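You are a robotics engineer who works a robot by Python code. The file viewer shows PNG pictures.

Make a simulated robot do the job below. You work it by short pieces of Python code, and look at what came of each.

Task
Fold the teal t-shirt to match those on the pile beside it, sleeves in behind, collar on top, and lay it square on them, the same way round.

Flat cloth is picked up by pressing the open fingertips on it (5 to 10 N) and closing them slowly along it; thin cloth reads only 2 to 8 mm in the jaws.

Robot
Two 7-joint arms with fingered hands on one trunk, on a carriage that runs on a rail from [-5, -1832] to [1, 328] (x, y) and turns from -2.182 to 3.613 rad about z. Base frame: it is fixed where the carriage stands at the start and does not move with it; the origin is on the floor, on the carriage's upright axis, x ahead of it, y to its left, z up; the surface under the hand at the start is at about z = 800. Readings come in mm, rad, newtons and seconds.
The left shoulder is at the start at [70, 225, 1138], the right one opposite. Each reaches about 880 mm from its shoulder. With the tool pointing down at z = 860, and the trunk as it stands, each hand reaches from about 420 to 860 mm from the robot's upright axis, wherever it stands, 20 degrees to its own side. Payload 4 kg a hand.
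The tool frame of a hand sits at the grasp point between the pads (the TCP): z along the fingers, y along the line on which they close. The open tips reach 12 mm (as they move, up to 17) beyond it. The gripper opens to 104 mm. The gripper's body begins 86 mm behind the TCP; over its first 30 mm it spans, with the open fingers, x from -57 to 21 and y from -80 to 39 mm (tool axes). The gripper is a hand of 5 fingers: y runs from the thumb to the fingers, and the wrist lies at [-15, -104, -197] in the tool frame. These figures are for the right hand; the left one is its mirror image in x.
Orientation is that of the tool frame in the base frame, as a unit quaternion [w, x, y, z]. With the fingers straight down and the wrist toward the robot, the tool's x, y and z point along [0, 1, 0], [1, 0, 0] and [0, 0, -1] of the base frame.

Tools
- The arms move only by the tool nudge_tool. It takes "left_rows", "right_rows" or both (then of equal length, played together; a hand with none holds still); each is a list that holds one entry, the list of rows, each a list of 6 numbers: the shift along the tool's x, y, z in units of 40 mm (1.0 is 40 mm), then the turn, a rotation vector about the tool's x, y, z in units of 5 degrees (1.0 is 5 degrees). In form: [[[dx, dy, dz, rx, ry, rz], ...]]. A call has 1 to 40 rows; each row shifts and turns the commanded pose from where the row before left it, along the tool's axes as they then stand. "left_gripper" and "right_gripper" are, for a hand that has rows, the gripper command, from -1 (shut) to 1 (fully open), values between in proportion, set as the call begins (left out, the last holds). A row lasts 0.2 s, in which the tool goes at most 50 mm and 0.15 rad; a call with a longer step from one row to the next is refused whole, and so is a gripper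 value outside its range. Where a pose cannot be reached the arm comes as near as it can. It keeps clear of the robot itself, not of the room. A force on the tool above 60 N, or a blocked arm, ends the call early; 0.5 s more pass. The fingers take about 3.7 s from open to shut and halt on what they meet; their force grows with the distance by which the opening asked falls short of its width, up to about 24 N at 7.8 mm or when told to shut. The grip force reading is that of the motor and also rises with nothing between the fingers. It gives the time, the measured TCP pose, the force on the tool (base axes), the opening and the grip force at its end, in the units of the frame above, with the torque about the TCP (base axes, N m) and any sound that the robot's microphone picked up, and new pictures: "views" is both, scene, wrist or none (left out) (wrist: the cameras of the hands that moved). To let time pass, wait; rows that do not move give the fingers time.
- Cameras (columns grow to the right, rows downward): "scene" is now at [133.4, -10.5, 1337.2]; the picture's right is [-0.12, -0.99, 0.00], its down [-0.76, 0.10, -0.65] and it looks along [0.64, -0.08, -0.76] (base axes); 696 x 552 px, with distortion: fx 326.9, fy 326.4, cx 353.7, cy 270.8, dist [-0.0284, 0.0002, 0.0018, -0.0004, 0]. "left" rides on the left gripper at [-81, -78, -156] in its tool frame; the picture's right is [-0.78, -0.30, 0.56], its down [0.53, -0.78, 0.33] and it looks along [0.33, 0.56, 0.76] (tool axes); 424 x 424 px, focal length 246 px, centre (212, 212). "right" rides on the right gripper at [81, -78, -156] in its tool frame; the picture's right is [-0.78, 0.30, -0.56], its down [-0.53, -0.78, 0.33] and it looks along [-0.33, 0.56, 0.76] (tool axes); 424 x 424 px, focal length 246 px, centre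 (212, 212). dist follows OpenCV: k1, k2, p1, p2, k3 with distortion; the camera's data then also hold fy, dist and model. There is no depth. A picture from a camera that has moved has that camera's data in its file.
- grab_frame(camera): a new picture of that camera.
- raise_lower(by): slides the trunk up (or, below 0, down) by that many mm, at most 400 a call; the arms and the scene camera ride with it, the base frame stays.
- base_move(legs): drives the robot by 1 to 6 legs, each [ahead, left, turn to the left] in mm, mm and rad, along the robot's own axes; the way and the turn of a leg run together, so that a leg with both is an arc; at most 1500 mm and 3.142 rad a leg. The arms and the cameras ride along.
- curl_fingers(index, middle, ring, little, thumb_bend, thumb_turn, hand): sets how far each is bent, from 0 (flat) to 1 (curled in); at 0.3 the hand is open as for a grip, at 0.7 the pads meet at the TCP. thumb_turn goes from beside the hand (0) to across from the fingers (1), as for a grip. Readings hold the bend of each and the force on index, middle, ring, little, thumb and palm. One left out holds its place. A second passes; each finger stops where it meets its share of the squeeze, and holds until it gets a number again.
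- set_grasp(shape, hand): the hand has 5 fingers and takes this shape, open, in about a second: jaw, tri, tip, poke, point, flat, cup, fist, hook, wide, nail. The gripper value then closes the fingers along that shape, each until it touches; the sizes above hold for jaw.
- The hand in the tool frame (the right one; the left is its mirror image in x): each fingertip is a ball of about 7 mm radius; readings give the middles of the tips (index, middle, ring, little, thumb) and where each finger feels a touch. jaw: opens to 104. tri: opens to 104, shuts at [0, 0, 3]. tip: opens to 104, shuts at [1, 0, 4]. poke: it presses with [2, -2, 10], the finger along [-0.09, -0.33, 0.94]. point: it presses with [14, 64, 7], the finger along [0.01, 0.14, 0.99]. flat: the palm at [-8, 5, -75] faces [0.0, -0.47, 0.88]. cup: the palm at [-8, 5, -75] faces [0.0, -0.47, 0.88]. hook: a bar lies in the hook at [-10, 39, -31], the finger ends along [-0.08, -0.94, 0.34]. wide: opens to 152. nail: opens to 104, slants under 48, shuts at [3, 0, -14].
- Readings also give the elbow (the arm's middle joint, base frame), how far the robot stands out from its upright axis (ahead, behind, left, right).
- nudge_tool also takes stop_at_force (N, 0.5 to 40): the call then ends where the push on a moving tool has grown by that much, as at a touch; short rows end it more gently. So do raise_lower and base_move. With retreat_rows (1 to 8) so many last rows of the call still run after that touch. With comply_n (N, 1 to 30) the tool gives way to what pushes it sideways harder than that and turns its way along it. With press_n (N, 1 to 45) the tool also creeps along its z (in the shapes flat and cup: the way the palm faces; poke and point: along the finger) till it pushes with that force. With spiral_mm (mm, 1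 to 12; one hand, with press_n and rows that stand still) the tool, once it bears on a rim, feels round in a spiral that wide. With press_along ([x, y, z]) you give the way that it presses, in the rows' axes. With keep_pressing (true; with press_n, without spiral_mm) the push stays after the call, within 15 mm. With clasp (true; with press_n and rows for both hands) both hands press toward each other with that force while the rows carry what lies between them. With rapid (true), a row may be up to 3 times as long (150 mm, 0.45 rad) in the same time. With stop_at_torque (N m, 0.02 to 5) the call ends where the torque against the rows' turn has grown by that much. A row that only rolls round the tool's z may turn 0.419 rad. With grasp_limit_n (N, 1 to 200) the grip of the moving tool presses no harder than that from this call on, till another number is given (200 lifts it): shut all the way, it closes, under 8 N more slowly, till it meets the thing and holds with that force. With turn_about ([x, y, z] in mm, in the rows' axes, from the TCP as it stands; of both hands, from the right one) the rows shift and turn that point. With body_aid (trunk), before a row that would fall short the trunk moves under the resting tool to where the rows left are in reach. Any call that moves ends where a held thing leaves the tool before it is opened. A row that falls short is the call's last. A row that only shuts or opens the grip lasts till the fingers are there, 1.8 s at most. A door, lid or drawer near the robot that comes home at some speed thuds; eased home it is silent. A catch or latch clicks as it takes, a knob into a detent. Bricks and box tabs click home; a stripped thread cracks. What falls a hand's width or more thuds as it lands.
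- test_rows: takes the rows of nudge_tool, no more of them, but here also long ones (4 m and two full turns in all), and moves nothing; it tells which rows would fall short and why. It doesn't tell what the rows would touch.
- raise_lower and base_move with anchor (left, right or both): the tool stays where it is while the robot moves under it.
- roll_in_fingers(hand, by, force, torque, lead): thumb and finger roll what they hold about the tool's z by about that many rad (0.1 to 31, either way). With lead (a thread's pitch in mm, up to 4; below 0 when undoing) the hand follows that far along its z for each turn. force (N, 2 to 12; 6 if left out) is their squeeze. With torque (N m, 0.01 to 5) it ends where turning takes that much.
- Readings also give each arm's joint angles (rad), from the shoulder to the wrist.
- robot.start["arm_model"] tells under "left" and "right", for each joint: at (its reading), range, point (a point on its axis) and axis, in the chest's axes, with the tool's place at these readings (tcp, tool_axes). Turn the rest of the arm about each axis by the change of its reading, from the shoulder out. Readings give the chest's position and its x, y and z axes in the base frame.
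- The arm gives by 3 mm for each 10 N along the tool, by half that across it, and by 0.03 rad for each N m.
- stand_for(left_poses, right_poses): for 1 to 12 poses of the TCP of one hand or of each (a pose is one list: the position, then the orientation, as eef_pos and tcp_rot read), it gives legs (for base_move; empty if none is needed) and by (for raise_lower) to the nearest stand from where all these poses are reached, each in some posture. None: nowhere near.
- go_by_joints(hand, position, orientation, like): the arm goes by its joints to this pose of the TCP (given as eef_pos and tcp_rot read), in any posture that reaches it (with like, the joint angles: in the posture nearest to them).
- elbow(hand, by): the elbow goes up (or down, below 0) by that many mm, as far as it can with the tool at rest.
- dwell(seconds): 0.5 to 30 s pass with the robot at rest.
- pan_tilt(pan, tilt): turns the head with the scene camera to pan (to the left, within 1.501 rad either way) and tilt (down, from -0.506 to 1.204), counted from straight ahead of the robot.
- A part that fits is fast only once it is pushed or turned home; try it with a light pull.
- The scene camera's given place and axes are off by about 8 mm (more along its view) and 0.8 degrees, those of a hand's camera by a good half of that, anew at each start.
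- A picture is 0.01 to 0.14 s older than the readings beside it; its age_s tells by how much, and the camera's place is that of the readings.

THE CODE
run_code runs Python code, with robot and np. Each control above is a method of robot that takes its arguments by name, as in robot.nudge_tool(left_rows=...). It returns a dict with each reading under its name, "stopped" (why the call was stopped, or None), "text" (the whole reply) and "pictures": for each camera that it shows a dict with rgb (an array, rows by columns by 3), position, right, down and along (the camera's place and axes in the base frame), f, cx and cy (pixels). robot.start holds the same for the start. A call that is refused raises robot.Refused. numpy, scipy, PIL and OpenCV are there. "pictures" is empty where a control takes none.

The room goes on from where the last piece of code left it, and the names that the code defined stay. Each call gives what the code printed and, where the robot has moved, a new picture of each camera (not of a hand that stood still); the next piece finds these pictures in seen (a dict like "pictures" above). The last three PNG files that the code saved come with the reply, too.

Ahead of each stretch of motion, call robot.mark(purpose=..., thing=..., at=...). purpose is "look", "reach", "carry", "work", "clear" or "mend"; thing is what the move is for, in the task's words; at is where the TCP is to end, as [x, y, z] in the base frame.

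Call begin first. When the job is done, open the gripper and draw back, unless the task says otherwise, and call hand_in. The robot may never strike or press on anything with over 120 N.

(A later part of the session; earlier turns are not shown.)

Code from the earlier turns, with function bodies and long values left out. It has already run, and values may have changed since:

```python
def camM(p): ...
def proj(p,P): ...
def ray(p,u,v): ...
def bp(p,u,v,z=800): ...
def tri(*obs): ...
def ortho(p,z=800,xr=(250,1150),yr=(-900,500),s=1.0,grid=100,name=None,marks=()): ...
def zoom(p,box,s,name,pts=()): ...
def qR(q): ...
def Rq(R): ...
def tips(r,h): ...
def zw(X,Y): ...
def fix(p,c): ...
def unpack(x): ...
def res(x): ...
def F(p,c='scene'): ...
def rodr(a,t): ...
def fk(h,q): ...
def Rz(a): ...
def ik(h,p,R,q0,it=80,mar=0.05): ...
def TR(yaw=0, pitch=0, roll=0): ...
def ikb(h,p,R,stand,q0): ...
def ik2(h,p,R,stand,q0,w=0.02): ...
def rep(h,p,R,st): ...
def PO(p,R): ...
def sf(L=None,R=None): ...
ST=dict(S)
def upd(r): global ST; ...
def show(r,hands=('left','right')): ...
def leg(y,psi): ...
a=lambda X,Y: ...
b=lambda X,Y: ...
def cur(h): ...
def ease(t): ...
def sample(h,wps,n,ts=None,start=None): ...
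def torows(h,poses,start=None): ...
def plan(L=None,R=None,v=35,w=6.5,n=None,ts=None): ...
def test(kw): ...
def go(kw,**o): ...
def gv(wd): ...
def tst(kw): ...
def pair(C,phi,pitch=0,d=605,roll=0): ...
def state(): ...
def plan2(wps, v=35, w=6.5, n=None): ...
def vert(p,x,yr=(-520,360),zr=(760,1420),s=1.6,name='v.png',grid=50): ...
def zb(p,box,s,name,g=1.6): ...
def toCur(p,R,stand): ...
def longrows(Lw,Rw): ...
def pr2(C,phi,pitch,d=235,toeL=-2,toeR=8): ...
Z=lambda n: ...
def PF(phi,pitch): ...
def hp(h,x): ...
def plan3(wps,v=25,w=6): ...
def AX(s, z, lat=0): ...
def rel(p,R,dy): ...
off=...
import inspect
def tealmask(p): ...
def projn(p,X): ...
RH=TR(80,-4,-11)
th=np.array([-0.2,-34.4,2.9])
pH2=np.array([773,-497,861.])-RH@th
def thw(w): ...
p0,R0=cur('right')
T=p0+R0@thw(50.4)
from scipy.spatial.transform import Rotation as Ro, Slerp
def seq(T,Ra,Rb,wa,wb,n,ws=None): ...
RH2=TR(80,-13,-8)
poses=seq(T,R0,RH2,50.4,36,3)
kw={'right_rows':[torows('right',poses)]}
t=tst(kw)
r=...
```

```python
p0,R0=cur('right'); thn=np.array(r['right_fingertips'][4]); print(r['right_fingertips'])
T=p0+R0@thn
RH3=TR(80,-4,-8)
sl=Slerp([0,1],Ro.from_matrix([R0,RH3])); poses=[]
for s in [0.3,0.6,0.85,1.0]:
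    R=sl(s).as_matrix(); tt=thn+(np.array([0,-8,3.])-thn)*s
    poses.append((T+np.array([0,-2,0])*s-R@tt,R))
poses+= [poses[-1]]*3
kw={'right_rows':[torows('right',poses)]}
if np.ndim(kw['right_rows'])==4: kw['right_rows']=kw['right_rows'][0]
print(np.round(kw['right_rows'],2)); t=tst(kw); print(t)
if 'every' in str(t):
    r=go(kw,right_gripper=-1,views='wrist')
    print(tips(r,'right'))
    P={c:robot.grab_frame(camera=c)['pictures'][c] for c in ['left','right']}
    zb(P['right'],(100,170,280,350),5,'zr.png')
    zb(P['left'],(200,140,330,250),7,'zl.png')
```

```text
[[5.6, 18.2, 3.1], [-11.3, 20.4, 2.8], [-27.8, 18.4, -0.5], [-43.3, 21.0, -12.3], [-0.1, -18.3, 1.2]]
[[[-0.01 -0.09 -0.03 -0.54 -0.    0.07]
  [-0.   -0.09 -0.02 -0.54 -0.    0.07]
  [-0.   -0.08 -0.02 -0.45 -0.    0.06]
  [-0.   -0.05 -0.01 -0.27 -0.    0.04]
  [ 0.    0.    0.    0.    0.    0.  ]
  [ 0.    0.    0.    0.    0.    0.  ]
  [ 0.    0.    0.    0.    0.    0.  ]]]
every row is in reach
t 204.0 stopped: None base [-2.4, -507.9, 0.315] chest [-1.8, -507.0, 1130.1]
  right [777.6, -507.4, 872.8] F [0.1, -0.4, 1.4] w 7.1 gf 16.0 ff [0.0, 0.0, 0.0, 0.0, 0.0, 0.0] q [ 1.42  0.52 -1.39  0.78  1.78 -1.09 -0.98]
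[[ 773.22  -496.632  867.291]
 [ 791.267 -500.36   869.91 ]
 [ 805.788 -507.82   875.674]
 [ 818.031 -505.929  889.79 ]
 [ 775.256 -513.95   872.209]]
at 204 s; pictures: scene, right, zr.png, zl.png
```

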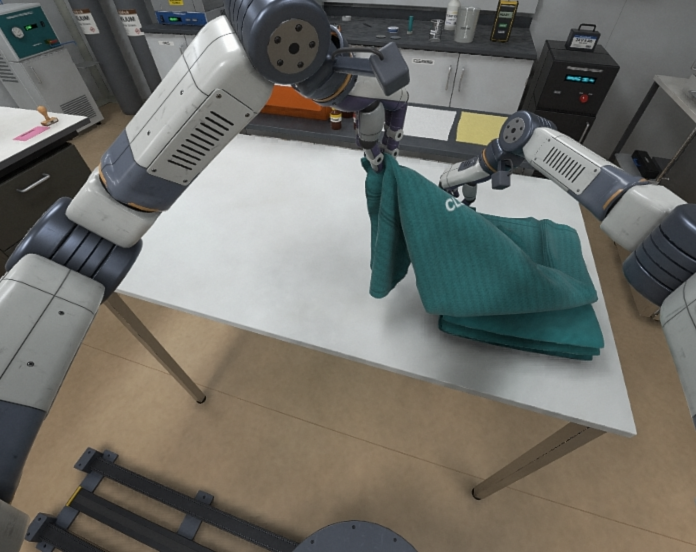

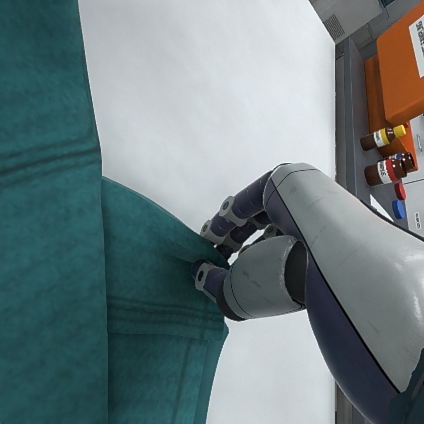

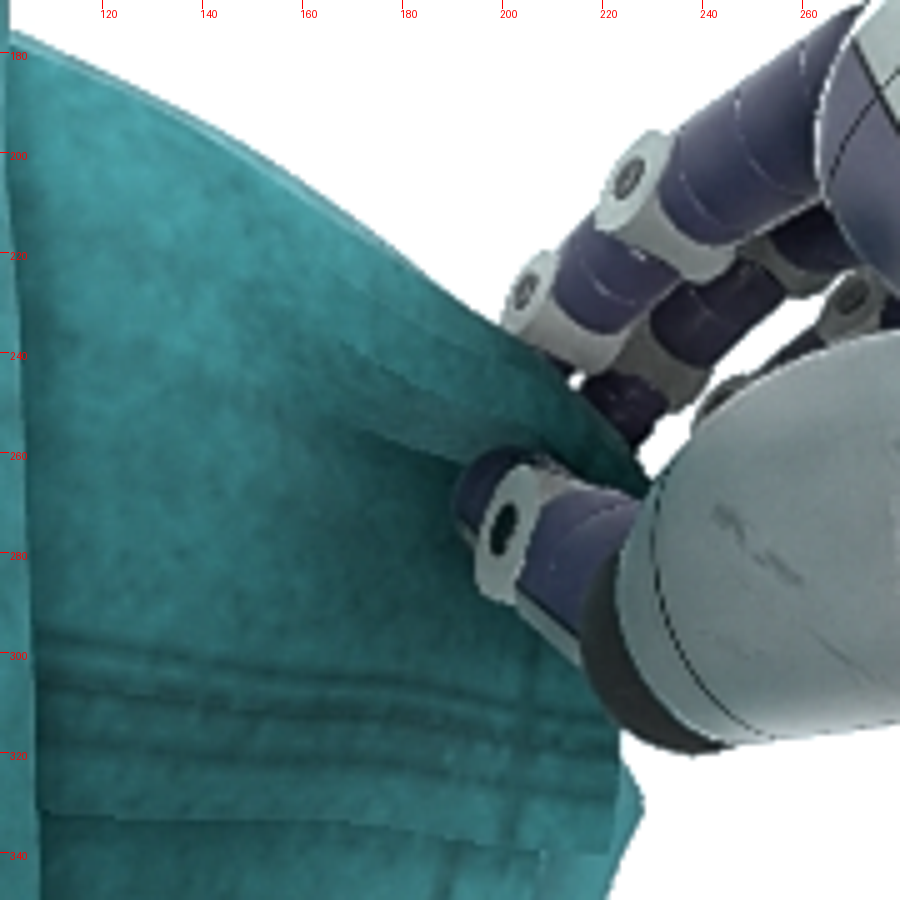

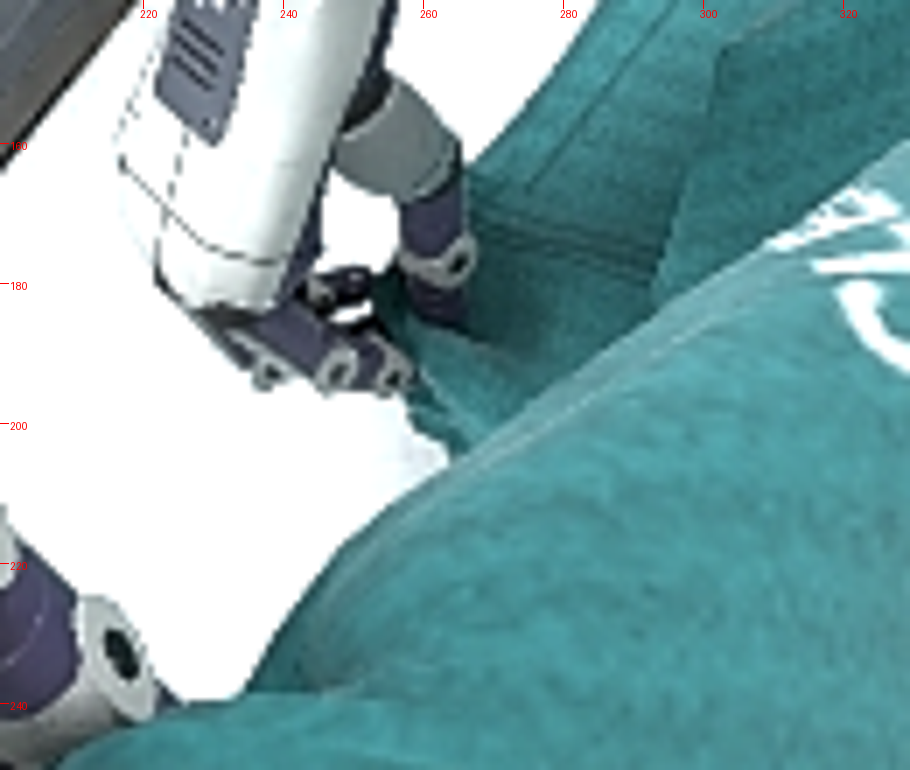

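```python
robot.mark(purpose='mend',thing='teal t-shirt: lift it by its side fold line to refold it',at=[778,-507,1133])
r=robot.raise_lower(by=260); upd(r); show(r)
print(r['right_fingertips'])
```

```text
t 208.4 stopped: None base [-2.4, -507.9, 0.315] chest [-1.1, -506.8, 1390.1]
  left [544.9, -383.9, 1362.6] F [0.5, -0.9, -1.3] w 0.0 gf 24.0 ff [0.1, 0.0, 0.1, 0.0, 0.1, 0.0] q [ 1.4   0.26 -0.89  1.74  1.03 -1.52  0.49]
  right [777.9, -507.6, 1131.4] F [-0.4, -0.1, 0.5] w 0.6 gf 24.2 ff [0.0, 0.0, 0.0, 0.1, 0.0, 0.1] q [ 1.42  0.52 -1.41  0.78  1.8  -1.08 -0.98]
[[12.0, 3.5, 2.9], [-11.2, 8.9, 4.7], [-28.1, 1.4, 1.1], [-43.9, 1.8, -11.7], [-0.4, -4.7, 1.0]]
at 209 s; pictures: scene, right, left
```

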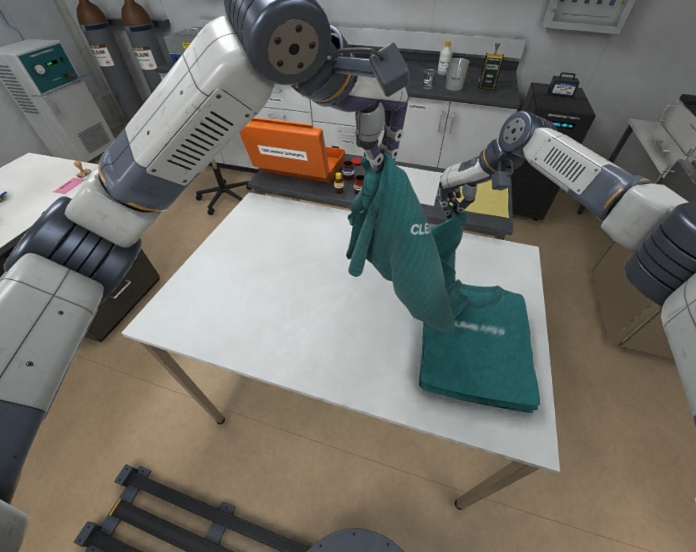

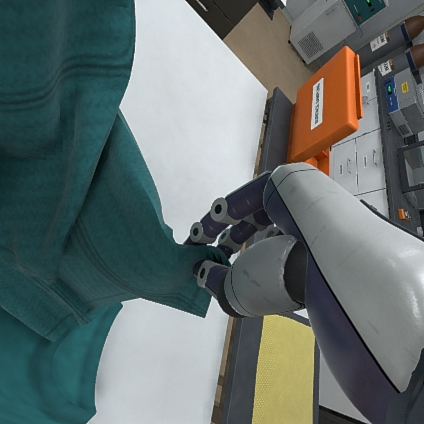

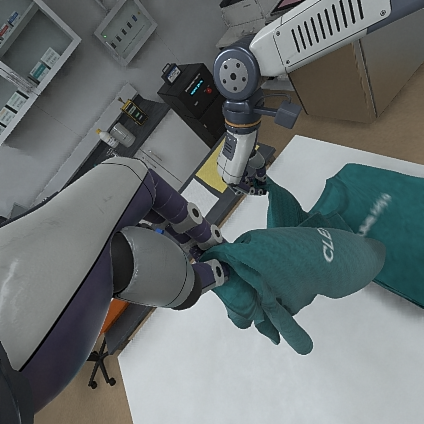

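```python
psi=np.degrees(0.315); B=np.array([-2.4,-507.9,0])
def LOC(x,y,z): return B+Rz(psi)@np.array([x,y,z]) if abs(Rz(90)[1,0]-1)<1e-6 else B+Rz(np.radians(psi))@np.array([x,y,z])
Lw=[(np.array([490,-250,1360.]),TR(-5,12,0)),(LOC(510,280,1346),TR(psi,15,0))]
Rw=[(np.array([715,-575,1260.]),TR(52,2,-3)),(LOC(510,-280,1346),TR(psi,15,0))]
print(Lw[-1][0],Rw[-1][0])
kw=plan(L=Lw,R=Rw,v=32,w=6.5)
t=tst(kw); print(t,len(kw['left_rows'][0]))
if 'every' in str(t):
    robot.mark(purpose='mend',thing='teal t-shirt: stretch its side fold line between the hands',at=list(Rw[-1][0]))
    r=go(kw,views='both')
```

```text
[ 395.758  -83.671 1346.   ] [ 569.255 -616.117 1346.   ]
every row is in reach 15
t 212.6 stopped: None base [-2.4, -507.9, 0.315] chest [-1.4, -506.9, 1390.6]
  left [395.3, -84.0, 1347.4] F [0.0, -1.7, -1.0] w 0.0 gf 24.3 ff [0.0, 0.1, 0.0, 0.1, 0.1, 0.0] q [ 1.08  1.08 -0.52  2.26  0.99 -1.64  0.84]
  right [568.2, -616.3, 1346.2] F [0.1, 0.2, 0.4] w 0.1 gf 24.2 ff [0.1, 0.1, 0.0, 0.0, 0.0, 0.1] q [ 1.79  1.3  -1.38  2.27  1.12 -1.33  1.01]
at 213 s; pictures: scene, right, left
```

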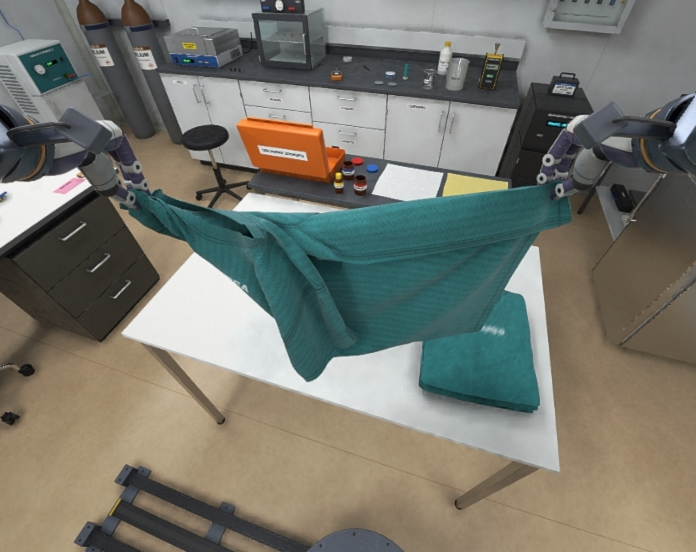

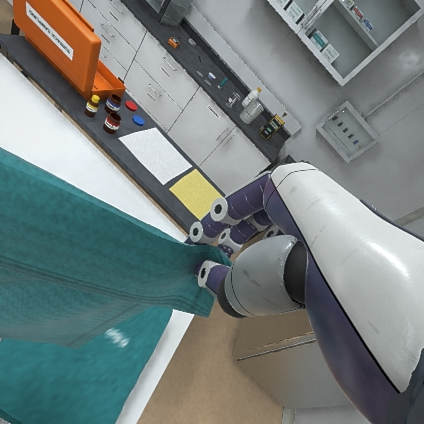

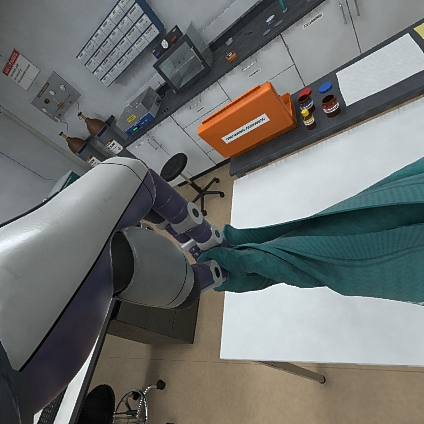

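```python
P={c:robot.grab_frame(camera=c)['pictures'][c] for c in ['scene','left','right']}
zb(P['scene'],(90,150,400,400),4,'zs.png',g=1.8)
zb(P['left'],(170,130,424,330),5,'zl.png',g=1.8)
zb(P['right'],(0,130,260,424),4,'zr.png',g=1.6)
```

```text
at 215 s; pictures: zs.png, zl.png, zr.png
```

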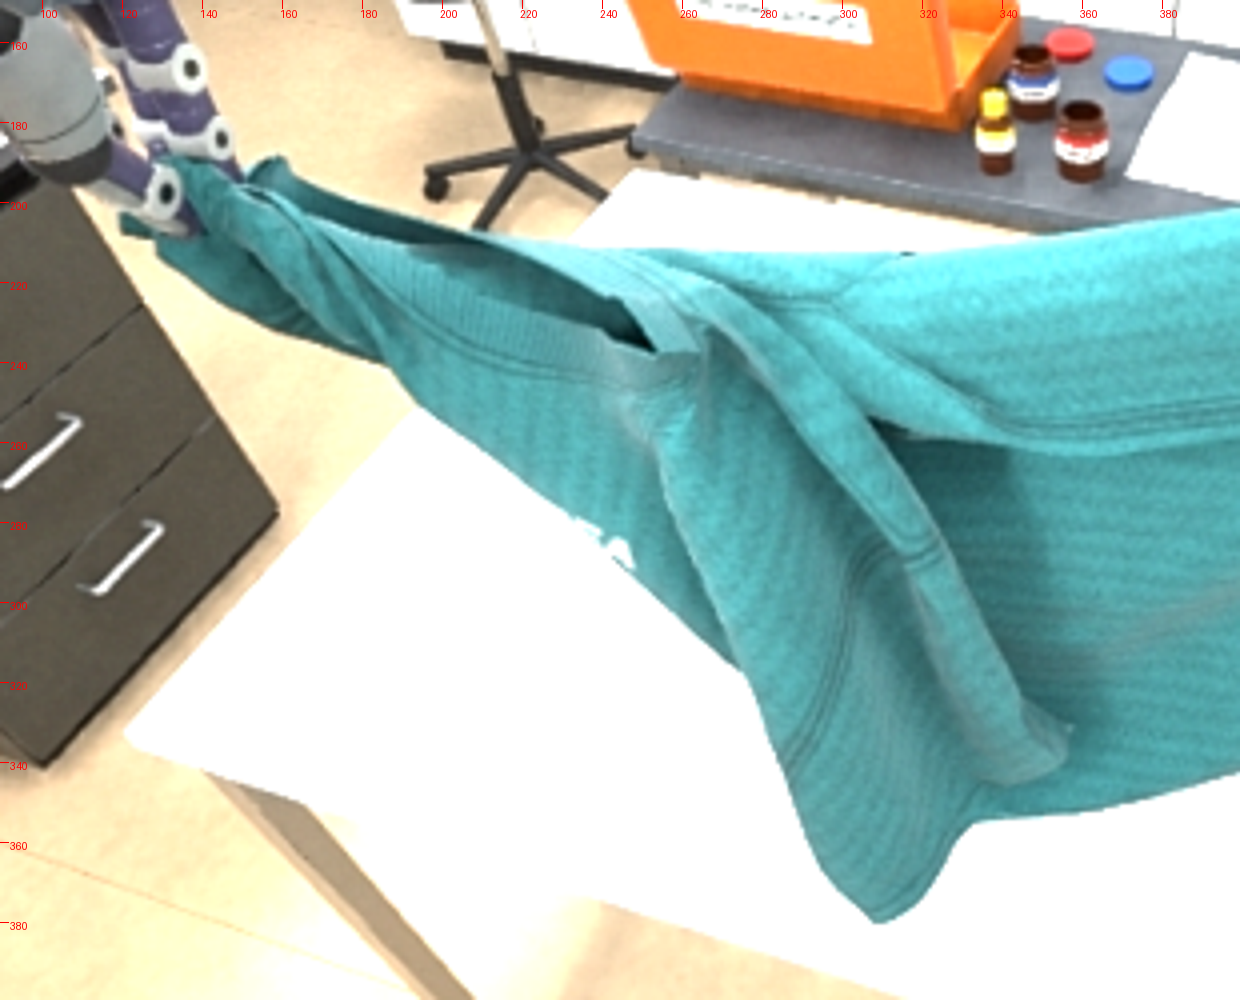

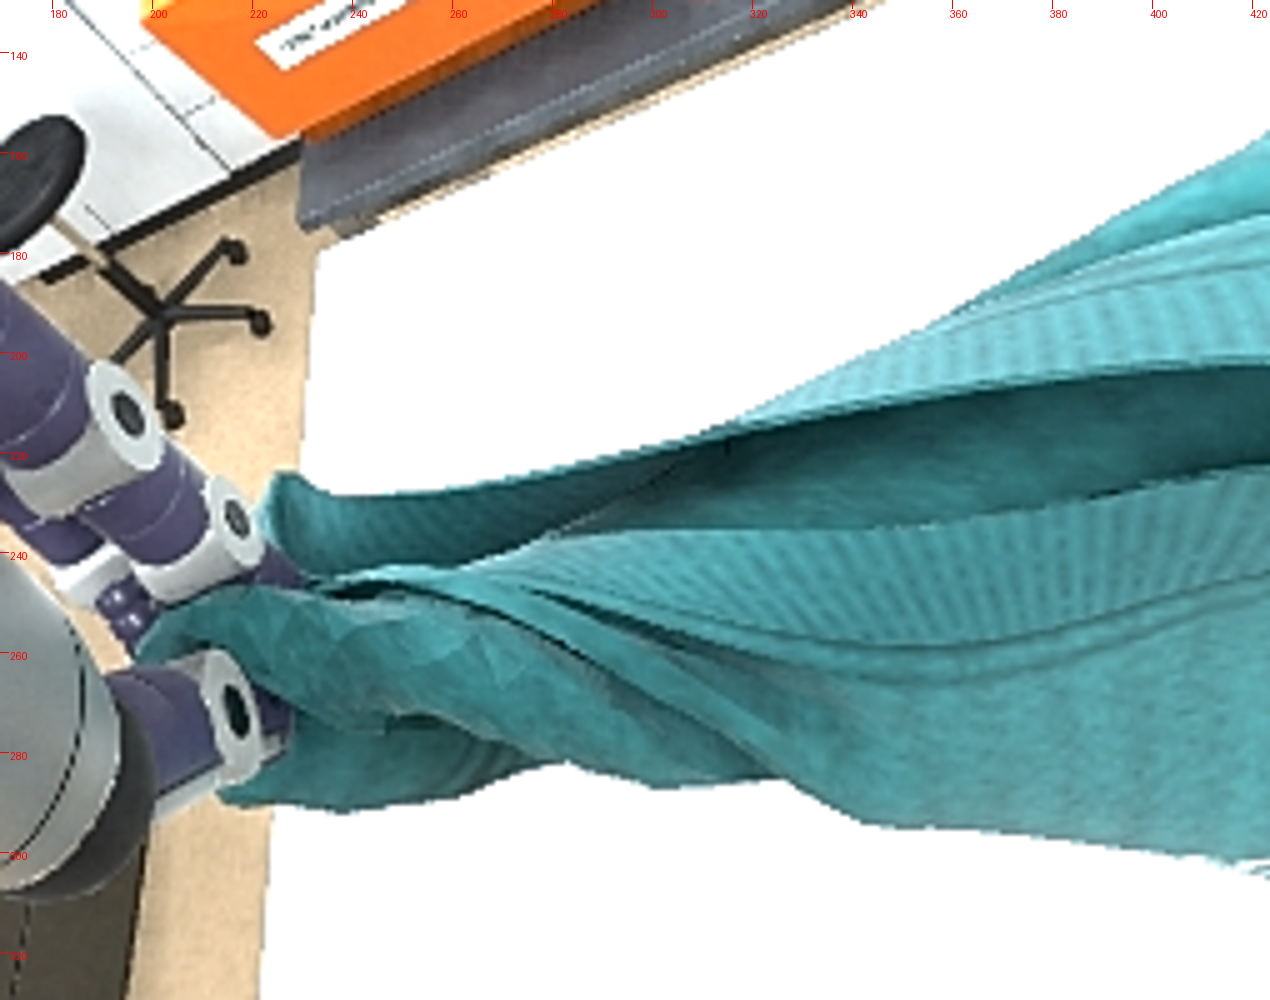

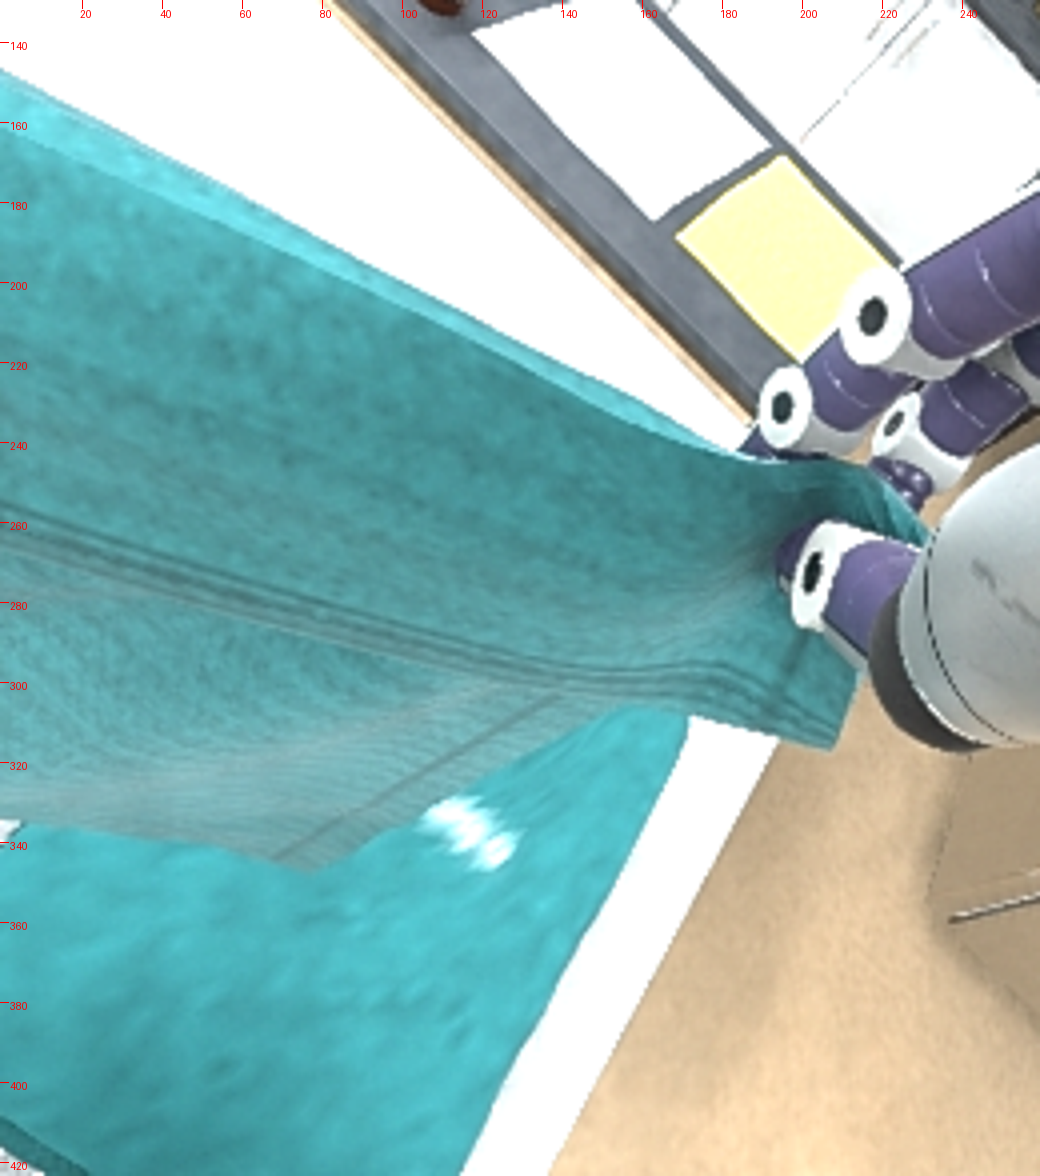

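```python
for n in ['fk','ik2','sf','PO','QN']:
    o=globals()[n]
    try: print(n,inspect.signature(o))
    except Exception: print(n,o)
import dis
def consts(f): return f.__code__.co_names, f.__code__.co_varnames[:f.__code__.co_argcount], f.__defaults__
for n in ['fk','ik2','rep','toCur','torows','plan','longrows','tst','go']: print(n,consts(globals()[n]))
print(ST['left_joint angles'],ST['left_elbow'],ST['chest position'],ST['chest axes'])
try:
    o=fk('left',np.array(ST['left_joint angles'])); print(o)
except Exception as e: print(e)
```

```text
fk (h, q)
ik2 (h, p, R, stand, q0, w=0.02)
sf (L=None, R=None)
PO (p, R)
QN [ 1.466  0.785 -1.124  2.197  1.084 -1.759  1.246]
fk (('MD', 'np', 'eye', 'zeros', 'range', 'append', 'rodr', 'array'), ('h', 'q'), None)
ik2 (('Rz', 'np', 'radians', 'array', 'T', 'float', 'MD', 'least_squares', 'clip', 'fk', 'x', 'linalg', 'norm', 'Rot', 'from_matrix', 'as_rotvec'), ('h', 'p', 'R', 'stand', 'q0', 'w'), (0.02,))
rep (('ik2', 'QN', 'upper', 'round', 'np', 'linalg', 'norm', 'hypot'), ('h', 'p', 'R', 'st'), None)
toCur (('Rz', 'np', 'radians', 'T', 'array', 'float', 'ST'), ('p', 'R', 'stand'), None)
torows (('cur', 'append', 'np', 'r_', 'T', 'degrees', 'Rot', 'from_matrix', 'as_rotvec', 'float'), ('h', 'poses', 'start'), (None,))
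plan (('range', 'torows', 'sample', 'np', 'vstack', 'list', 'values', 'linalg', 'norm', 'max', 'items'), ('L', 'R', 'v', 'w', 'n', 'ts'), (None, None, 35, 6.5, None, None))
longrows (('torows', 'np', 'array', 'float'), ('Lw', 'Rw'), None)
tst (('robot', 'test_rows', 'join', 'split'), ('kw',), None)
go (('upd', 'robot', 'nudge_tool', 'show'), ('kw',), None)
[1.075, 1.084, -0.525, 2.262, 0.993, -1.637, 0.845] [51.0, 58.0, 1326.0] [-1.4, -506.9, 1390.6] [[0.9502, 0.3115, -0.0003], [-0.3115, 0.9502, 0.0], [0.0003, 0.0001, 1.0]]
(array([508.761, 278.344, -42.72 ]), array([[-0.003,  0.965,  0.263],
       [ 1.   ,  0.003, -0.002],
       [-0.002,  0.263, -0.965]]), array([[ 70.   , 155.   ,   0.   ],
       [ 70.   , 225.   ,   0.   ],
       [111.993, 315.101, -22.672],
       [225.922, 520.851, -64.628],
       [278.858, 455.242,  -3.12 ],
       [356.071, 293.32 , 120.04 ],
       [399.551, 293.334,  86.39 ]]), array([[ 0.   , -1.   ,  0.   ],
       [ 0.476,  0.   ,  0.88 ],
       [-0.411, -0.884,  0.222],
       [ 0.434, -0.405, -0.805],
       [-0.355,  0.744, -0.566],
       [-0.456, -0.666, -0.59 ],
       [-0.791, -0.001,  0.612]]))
at 215 s; pictures: none, as the robot has not moved
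```

```python
def TT(a,g,tau):
    ax=np.array([np.sin(np.radians(g)),-np.cos(np.radians(g)),0])
    return Ro.from_rotvec(ax*np.radians(tau)).as_matrix()@TR(a,0,0)
print(np.round(TT(-70,-70,45)-TR(-70,45,0),3).any())
from scipy.optimize import least_squares
rng=np.array(robot.start['arm_model']['left']['range'])
def ikc(h,p,R,q0,w=0.03,elz=None):
    def f(q):
        P_,R_,pts,_=fk(h,q)
        e=[(P_-p)/100,Ro.from_matrix(R_@R.T).as_rotvec()*2,w*(q-q0)]
        if elz is not None: e.append([(pts[3][2]-elz)/1500])
        return np.concatenate(e)
    s=least_squares(f,np.clip(q0,rng[:,0]+0.021,rng[:,1]-0.021),bounds=(rng[:,0]+0.02,rng[:,1]-0.02))
    P_,R_,pts,_=fk(h,s.x)
    return s.x,np.linalg.norm(P_-p),np.linalg.norm(Ro.from_matrix(R_@R.T).as_rotvec()),pts
q=np.array(ST['left_joint angles'])
for s in np.linspace(0,1,6)[1:]:
    p=np.array([510,280,-43])*(1-s)+np.array([500,20,0])*s
    q,e,er,pts=ikc('left',p,TR(-60*s,15+35*s,0),q,elz=0)
    print(np.round(q,2),round(e),round(er,2),np.round(pts[3]),np.round(pts[5]))
qf=q.copy(); qf[4]-=np.pi; qf[5]*=-1; qf[6]+=np.pi
print('flip',np.round(qf,2))
q=qf
for a in range(-80,-421,-20):
    tau=np.interp(-a,[60,140,300,400],[50,32,30,12])
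    q,e,er,pts=ikc('left',np.array([500,20,0.]),TT(a,-60,tau),q,elz=0)
    print(a,round(tau),np.round(q,2),round(e),round(er,2),np.round(pts[3]),np.round(pts[5]))
```

```text
False
[ 1.37  1.21 -0.92  2.32  1.05 -1.28  0.89] 0 0.0 [203. 538. -15.] [344. 278. 109.]
[ 1.46  1.21 -1.07  2.35  1.02 -1.03  0.86] 0 0.0 [205. 538.  -6.] [341. 266.  96.]
[ 1.49  1.18 -1.17  2.34  0.98 -0.78  0.82] 0 0.0 [216. 533.  -4.] [351. 254.  81.]
[ 1.52  1.11 -1.27  2.29  0.96 -0.51  0.76] 0 0.0 [237. 522.  -3.] [372. 239.  64.]
[ 1.55  1.01 -1.38  2.19  1.03 -0.24  0.62] 0 0.0 [267. 503.  -1.] [404. 216.  47.]
flip [ 1.55  1.01 -1.38  2.19 -2.11  0.24  3.77]
-80 46 [ 1.48  0.95 -1.23  2.05 -1.15  0.45  2.55] 0 0.0 [284. 490. -13.] [440. 223.  72.]
-100 41 [ 1.53  0.85 -1.2   1.89 -0.89  0.76  2.09] 0 0.0 [308. 469.  -3.] [477. 217. 103.]
-120 36 [ 1.54  0.71 -1.12  1.72 -0.87  1.11  1.85] 0 0.0 [339. 434.   2.] [510. 198. 135.]
-140 32 [ 1.55  0.54 -1.03  1.55 -0.93  1.47  1.66] 0 0.0 [370. 386.   4.] [538. 166. 165.]
-160 32 [ 1.54  0.41 -0.94  1.45 -1.02  1.75  1.43] 0 0.0 [388. 346.   3.] [549. 136. 185.]
-180 32 [ 1.55  0.29 -0.87  1.39 -1.13  1.99  1.2 ] 0 0.0 [400. 309.   6.] [548. 103. 202.]
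-200 31 [ 1.72  0.31 -1.13  1.38 -1.08  1.99  0.85] 0 0.0 [394. 312.  59.] [535.  70. 215.]
-220 31 [ 1.85  0.31 -1.3   1.42 -1.11  1.99  0.53] 0 0.0 [385. 310.  97.] [512.  43. 222.]
-240 31 [ 1.92  0.3  -1.37  1.51 -1.21  1.99  0.25] 1 0.0 [379. 308. 117.] [481.  23. 222.]
-260 30 [ 1.94  0.31 -1.37  1.62 -1.37  1.99 -0.  ] 0 0.0 [376. 311. 122.] [447.  13. 217.]
-280 30 [ 1.91  0.34 -1.33  1.76 -1.57  1.99 -0.26] 0 0.0 [377. 320. 114.] [413.  15. 205.]
-300 30 [ 1.83  0.38 -1.25  1.9  -1.79  1.99 -0.54] 0 0.0 [381. 332.  89.] [383.  28. 190.]
-320 26 [ 1.73  0.39 -1.16  2.   -1.98  1.99 -0.89] 0 0.0 [385. 339.  60.] [366.  41. 178.]
-340 23 [ 1.56  0.39 -0.99  2.07 -2.17  1.99 -1.33] 0 0.0 [391. 338.   8.] [360.  62. 169.]
-360 19 [ 1.53  0.46 -0.96  2.1  -2.15  1.8  -1.68] 0 0.0 [382. 363.   0.] [365.  88. 165.]
-380 16 [ 1.53  0.54 -0.96  2.07 -2.03  1.59 -2.05] 0 0.0 [370. 386.  -1.] [382. 113. 166.]
-400 12 [ 1.53  0.58 -0.95  1.99 -1.84  1.43 -2.46] 0 0.0 [363. 398.  -1.] [410. 132. 171.]
-420 12 [ 1.52  0.61 -0.96  1.91 -1.62  1.3  -2.9 ] 0 0.0 [357. 408.  -2.] [441. 151. 171.]
at 215 s; pictures: none, as the robot has not moved
```

```python
robot.mark(purpose='mend',thing='teal t-shirt: carry it over the free part of the table',at=[508,-372,1346])
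print(leg(-92,0))
r=robot.base_move(legs=[leg(-92,0)]); upd(r); show(r)
```

```text
[66.6499592394549, 412.2733699537668, -0.315]
t 218.4 stopped: None base [-4.5, -92.8, 0.005] chest [-0.6, -89.7, 1390.6]
  left [506.5, 191.4, 1347.4] F [-0.5, -1.8, -1.2] w 0.0 gf 24.3 ff [0.0, 0.1, 0.0, 0.1, 0.0, 0.0] q [ 1.08  1.08 -0.52  2.26  0.99 -1.64  0.84]
  right [508.2, -368.5, 1346.1] F [0.1, 0.4, 0.2] w 0.1 gf 23.6 ff [0.0, 0.0, 0.1, 0.0, 0.0, 0.0] q [ 1.79  1.3  -1.38  2.26  1.12 -1.33  1.01]
at 219 s; pictures: scene, right, left
```

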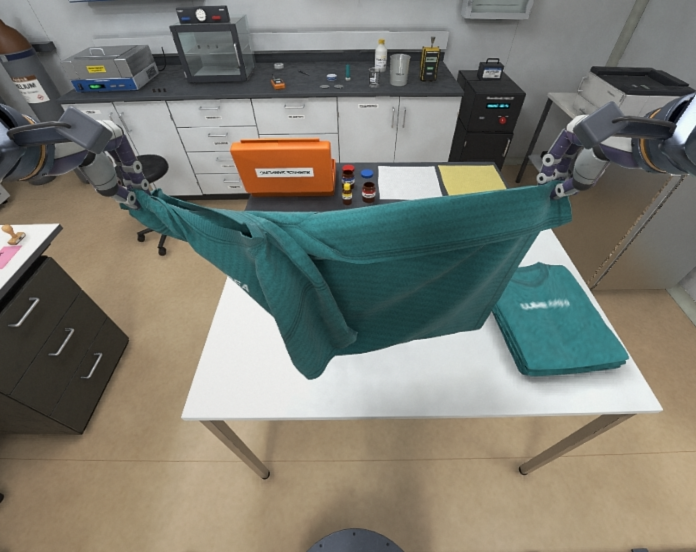

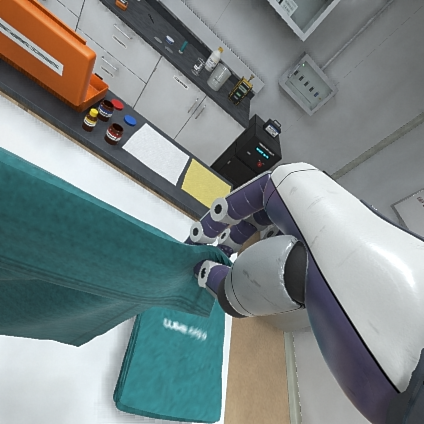

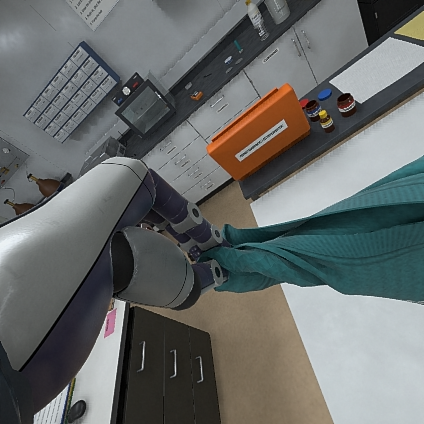

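```python
CH0=np.array([-0.6,-89.7,1390.6])
def CH(x,y,z): return CH0+np.array([x,y,z])
Lw=[(CH(510,20,0),TT(-55,-60,44))]
Rw=[(CH(550,-250,-90),TR(25,8,0))]
kw=plan(L=Lw,R=Rw,v=32,w=7)
t=tst(kw); print(t,len(kw['left_rows'][0]))
if 'every' in str(t):
    robot.mark(purpose='mend',thing='teal t-shirt: take the twist out of its collar end',at=list(Lw[-1][0]))
    r=go(kw,views='both'); print(r['left_elbow'])
    P={c:robot.grab_frame(camera=c)['pictures'][c] for c in ['scene']}
    zb(P['scene'],(250,80,600,430),3,'zs.png',g=1.7)
```

```text
every row is in reach 12
t 223.1 stopped: None base [-4.5, -92.8, 0.005] chest [-0.6, -89.9, 1390.6]
  left [509.7, -70.3, 1390.9] F [0.6, 0.9, -1.4] w 0.0 gf 23.6 ff [0.1, 0.0, 0.0, 0.0, 0.0, 0.0] q [ 0.97  0.66 -0.58  2.16  1.18 -0.9   0.27]
  right [549.5, -339.9, 1300.5] F [-0.2, -0.7, 0.3] w 0.1 gf 24.4 ff [0.1, 0.1, 0.2, 0.0, 0.0, 0.0] q [ 1.67  1.21 -1.41  2.    1.41 -1.06  0.44]
[304.0, 336.0, 1249.0]
at 224 s; pictures: scene, right, left, zs.png
```

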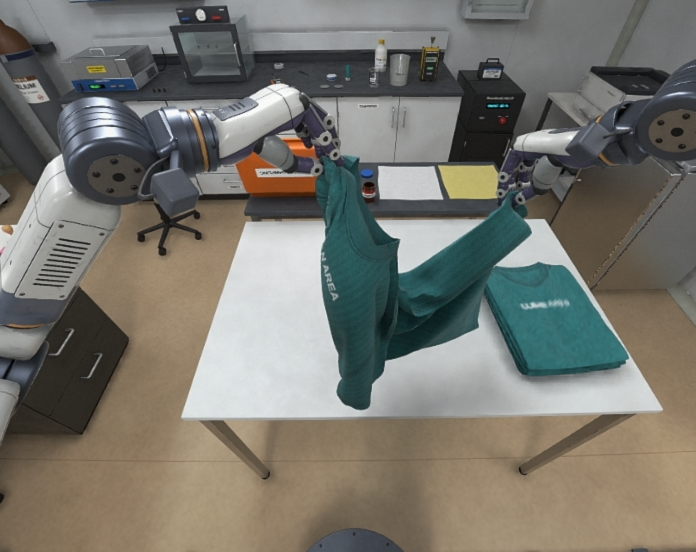

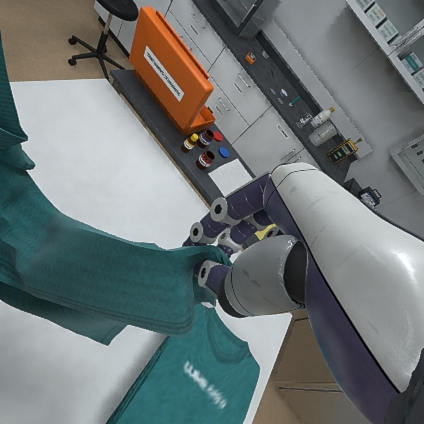

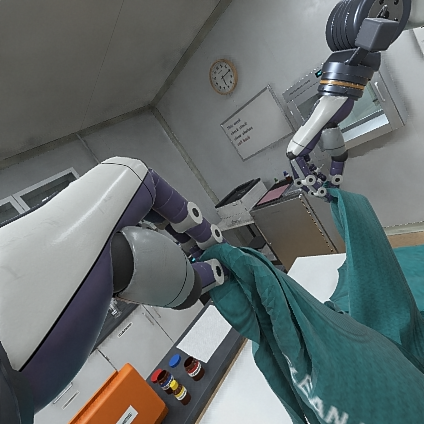

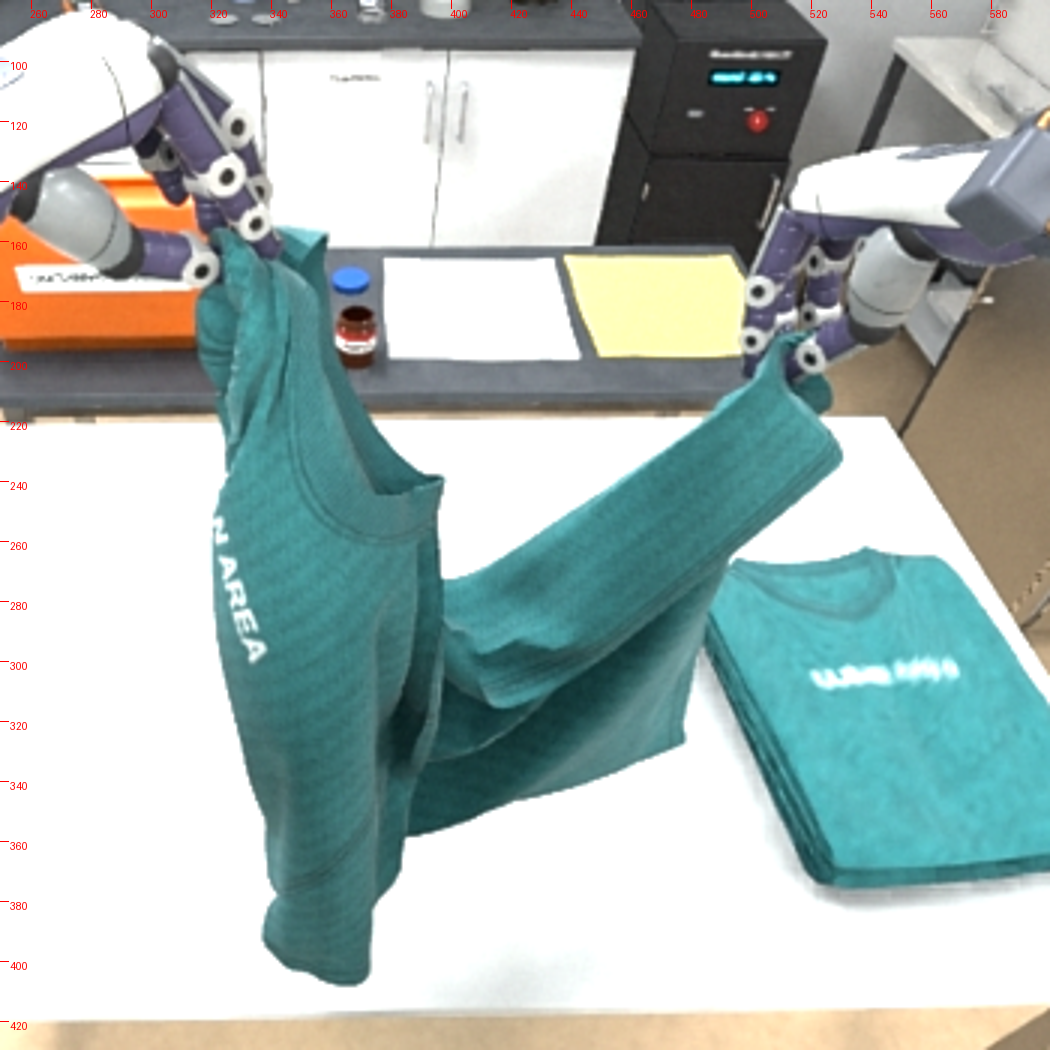

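```python
q0=np.array(ST['left_joint angles'])
def chk(a,g,tau,p,guess,elz):
    q,e,er,pts=ikc('left',np.array(p,float),TT(a,g,tau),np.array(guess,float),elz=elz)
    print(a,np.round(q,2),round(e),round(er,2),'el',np.round(pts[3]))
    for s in np.linspace(0,1,7):
        P_,R_,pts,_=fk('left',q0*(1-s)+q*s)
        print('   ',np.round(P_),'z',np.round(R_[:,2],2),'y',np.round(R_[:,1],2))
    return q
qa=chk(-150,-60,50,[510,20,0],[1.3,0.6,-1.0,1.7,-0.9,1.0,1.5],-60)
qb=chk(-200,-60,50,[510,20,0],[1.3,0.5,-1.0,1.6,-1.1,1.5,0.9],-40)
```

```text
-150 [ 1.34  0.55 -0.79  1.63 -1.04  1.45  1.37] 0 0.0 el [363. 390. -54.]
    [510.  17.   0.] z [ 0.34 -0.61 -0.72] y [ 0.43 -0.58  0.69]
    [565.  24. 104.] z [ 0.61 -0.7  -0.36] y [ 0.22 -0.29  0.93]
    [558.  29. 189.] z [ 0.66 -0.75  0.  ] y [-0.16 -0.13  0.98]
    [513.  13. 220.] z [ 0.52 -0.83  0.2 ] y [-0.53 -0.13  0.84]
    [474. -15. 182.] z [ 0.35 -0.93  0.11] y [-0.78 -0.22  0.59]
    [473. -23.  95.] z [ 0.29 -0.93 -0.24] y [-0.88 -0.36  0.3 ]
    [510.  20.  -0.] z [ 0.38 -0.66 -0.64] y [-0.87 -0.5   0.  ]
-200 [ 1.43  0.33 -0.72  1.58 -1.34  1.96  0.82] 0 0.0 el [394. 324. -30.]
    [510.  17.   0.] z [ 0.34 -0.61 -0.72] y [ 0.43 -0.58  0.69]
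    [560.  18. 136.] z [ 0.67 -0.7  -0.24] y [ 0.06 -0.28  0.96]
    [523.  17. 236.] z [ 0.65 -0.72  0.23] y [-0.48 -0.15  0.87]
    [451. -11. 251.] z [ 0.38 -0.81  0.44] y [-0.87 -0.15  0.47]
    [413. -48. 181.] z [ 0.14 -0.96  0.26] y [-0.99 -0.15 -0.03]
    [442. -48.  75.] z [ 0.15 -0.97 -0.2 ] y [-0.91 -0.05 -0.42]
    [510.  20.  -0.] z [ 0.38 -0.66 -0.64] y [-0.8   0.1  -0.59]
at 224 s; pictures: none, as the robot has not moved
```

```python
qa=chk(-125,-60,58,[510,20,40],[1.6,0.7,-1.3,1.8,-0.8,0.7,1.7],40)
qb=chk(-140,-60,55,[510,20,30],[1.7,0.7,-1.4,1.8,-0.8,0.8,1.5],70)
```

```text
-125 [ 1.68  0.84 -1.36  1.76 -0.44  0.84  1.26] 0 0.0 el [308. 466.  31.]
    [510.  17.   0.] z [ 0.34 -0.61 -0.72] y [ 0.43 -0.58  0.69]
    [555.  13.  62.] z [ 0.55 -0.66 -0.52] y [ 0.31 -0.42  0.85]
    [568.   9. 119.] z [ 0.65 -0.7  -0.31] y [ 0.08 -0.34  0.94]
    [554.  -2. 152.] z [ 0.64 -0.76 -0.15] y [-0.19 -0.34  0.92]
    [529. -14. 148.] z [ 0.55 -0.83 -0.13] y [-0.43 -0.41  0.8 ]
    [510. -12. 106.] z [ 0.46 -0.84 -0.27] y [-0.6  -0.52  0.61]
    [510.  20.  40.] z [ 0.42 -0.73 -0.53] y [-0.67 -0.65  0.36]
-140 [ 1.81  0.78 -1.48  1.68 -0.45  1.01  1.1 ] 0 0.0 el [318. 451.  62.]
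    [510.  17.   0.] z [ 0.34 -0.61 -0.72] y [ 0.43 -0.58  0.69]
    [556.   6.  68.] z [ 0.56 -0.66 -0.5 ] y [ 0.27 -0.43  0.86]
    [566.  -5. 129.] z [ 0.66 -0.71 -0.27] y [-0.   -0.36  0.93]
    [547. -21. 161.] z [ 0.62 -0.77 -0.11] y [-0.31 -0.37  0.87]
    [519. -35. 150.] z [ 0.52 -0.85 -0.1 ] y [-0.58 -0.44  0.69]
    [503. -28.  99.] z [ 0.43 -0.86 -0.29] y [-0.74 -0.51  0.43]
    [510.  20.  30.] z [ 0.41 -0.71 -0.57] y [-0.8  -0.58  0.14]
at 224 s; pictures: none, as the robot has not moved
```

```python
Rt=TT(-140,-60,55)
r=robot.go_by_joints(hand='left',position=[float(x) for x in CH(510,20,30)],orientation=[float(x) for x in qR(Rt)],like=[float(x) for x in qb]); upd(r); show(r); print(r['left_elbow'])
print(np.round(cur('left')[1]-Rt,2))
```

```text
Traceback (most recent call last):
  File "code86", line 3, in <module>
    r=robot.go_by_joints(hand='left',position=[float(x) for x in CH(510,20,30)],orientation=[float(x) for x in qR(Rt)],like=[float(x) for x in qb]); upd(r); show(r); print(r['left_elbow'])
                                                                                                               ~~^^^^
  File "code3", line 14, in qR
    def qR(q): return Rot.from_quat([q[1],q[2],q[3],q[0]]).as_matrix()
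                                               ~^^^
IndexError: index 3 is out of bounds for axis 0 with size 3
at 224 s; pictures: none, as the robot has not moved
```

```python
qq=Ro.from_matrix(Rt).as_quat(); qq=[float(qq[3]),float(qq[0]),float(qq[1]),float(qq[2])]
r=robot.go_by_joints(hand='left',position=[float(x) for x in CH(510,20,30)],orientation=qq,like=[float(x) for x in qb]); upd(r); show(r); print(r['left_elbow'])
print(np.round(cur('left')[1]-Rt,2))
P={c:robot.grab_frame(camera=c)['pictures'][c] for c in ['scene']}
zb(P['scene'],(250,80,600,430),3,'zs.png',g=1.7)
```

```text
Traceback (most recent call last):
  File "code87", line 3, in <module>
    r=robot.go_by_joints(hand='left',position=[float(x) for x in CH(510,20,30)],orientation=qq,like=[float(x) for x in qb]); upd(r); show(r); print(r['left_elbow'])
Refused: it found no way there; nothing moved
at 225 s; pictures: scene
```

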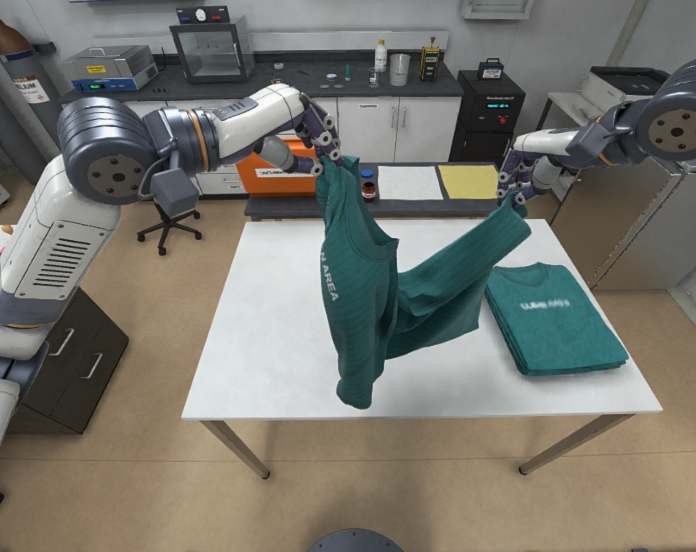

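```python
def qpath(qa,qb,n):
    out=[]
    for s in np.linspace(0,1,n+1)[1:]:
        P_,R_,_,_=fk('left',qa*(1-s)+qb*s); out.append((CH(*P_)+off,R_))
    return out
off=cur('left')[0]-CH(*fk('left',q0)[0]); print(off)
rows=torows('left',qpath(q0,qb,16))
if np.ndim(rows)==2: rows=[rows]
print(robot.test_rows(left_rows=rows)['text'][:900])
```

```text
[0.169 2.761 0.186]
every row is in reach
left fingertips at the last pose, as now bent (base frame): [[505.0, -70.0, 1412.0], [512.0, -77.0, 1426.0], [522.0, -79.0, 1442.0], [522.0, -76.0, 1461.0], [520.0, -63.0, 1418.0]]
at 225 s; pictures: scene
```

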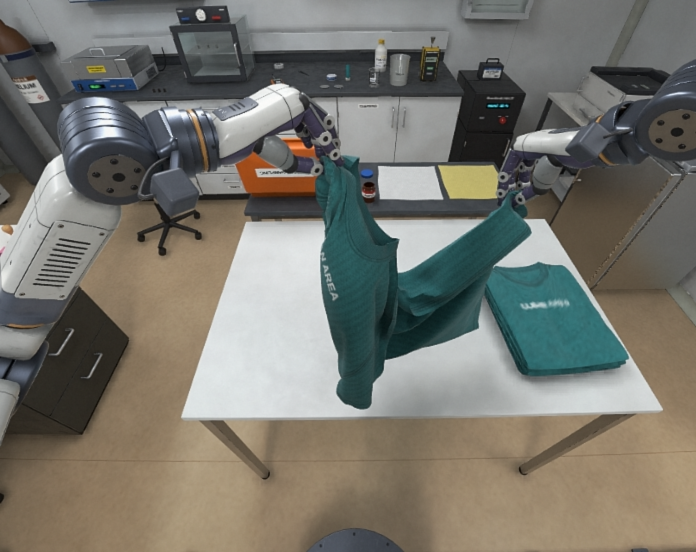

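```python
def rollpath(a0,a1,p0,p1,taus,n,g=-60):
    out=[]
    for s in np.linspace(0,1,n+1)[1:]:
        a=a0+(a1-a0)*s
        out.append((CH(*(np.array(p0)*(1-s)+np.array(p1)*s)),TT(a,g,np.interp(-a,taus[0],taus[1]))))
    return out
def RW(h,poses):
    rows=torows(h,poses)
    return [rows] if np.ndim(rows)==2 else rows
taus=([140,280,400],[55,45,15])
for name,qq_,a_,p_ in [('qb',qb,-140,(510,20,30)),('qa',qa,-125,(510,20,40))]:
    poses=qpath(q0,qq_,16)+rollpath(a_,-390,p_,(510,20,0),taus,20)
    print(name,robot.test_rows(left_rows=RW('left',poses))['text'][:700])
```

```text
qb every row is in reach
left fingertips at the last pose, as now bent (base frame): [[510.0, -79.0, 1387.0], [519.0, -65.0, 1385.0], [524.0, -46.0, 1385.0], [530.0, -31.0, 1396.0], [501.0, -64.0, 1384.0]]
qa every row is in reach
left fingertips at the last pose, as now bent (base frame): [[510.0, -78.0, 1388.0], [519.0, -64.0, 1385.0], [523.0, -46.0, 1385.0], [529.0, -31.0, 1396.0], [501.0, -64.0, 1385.0]]
at 225 s; pictures: scene
```

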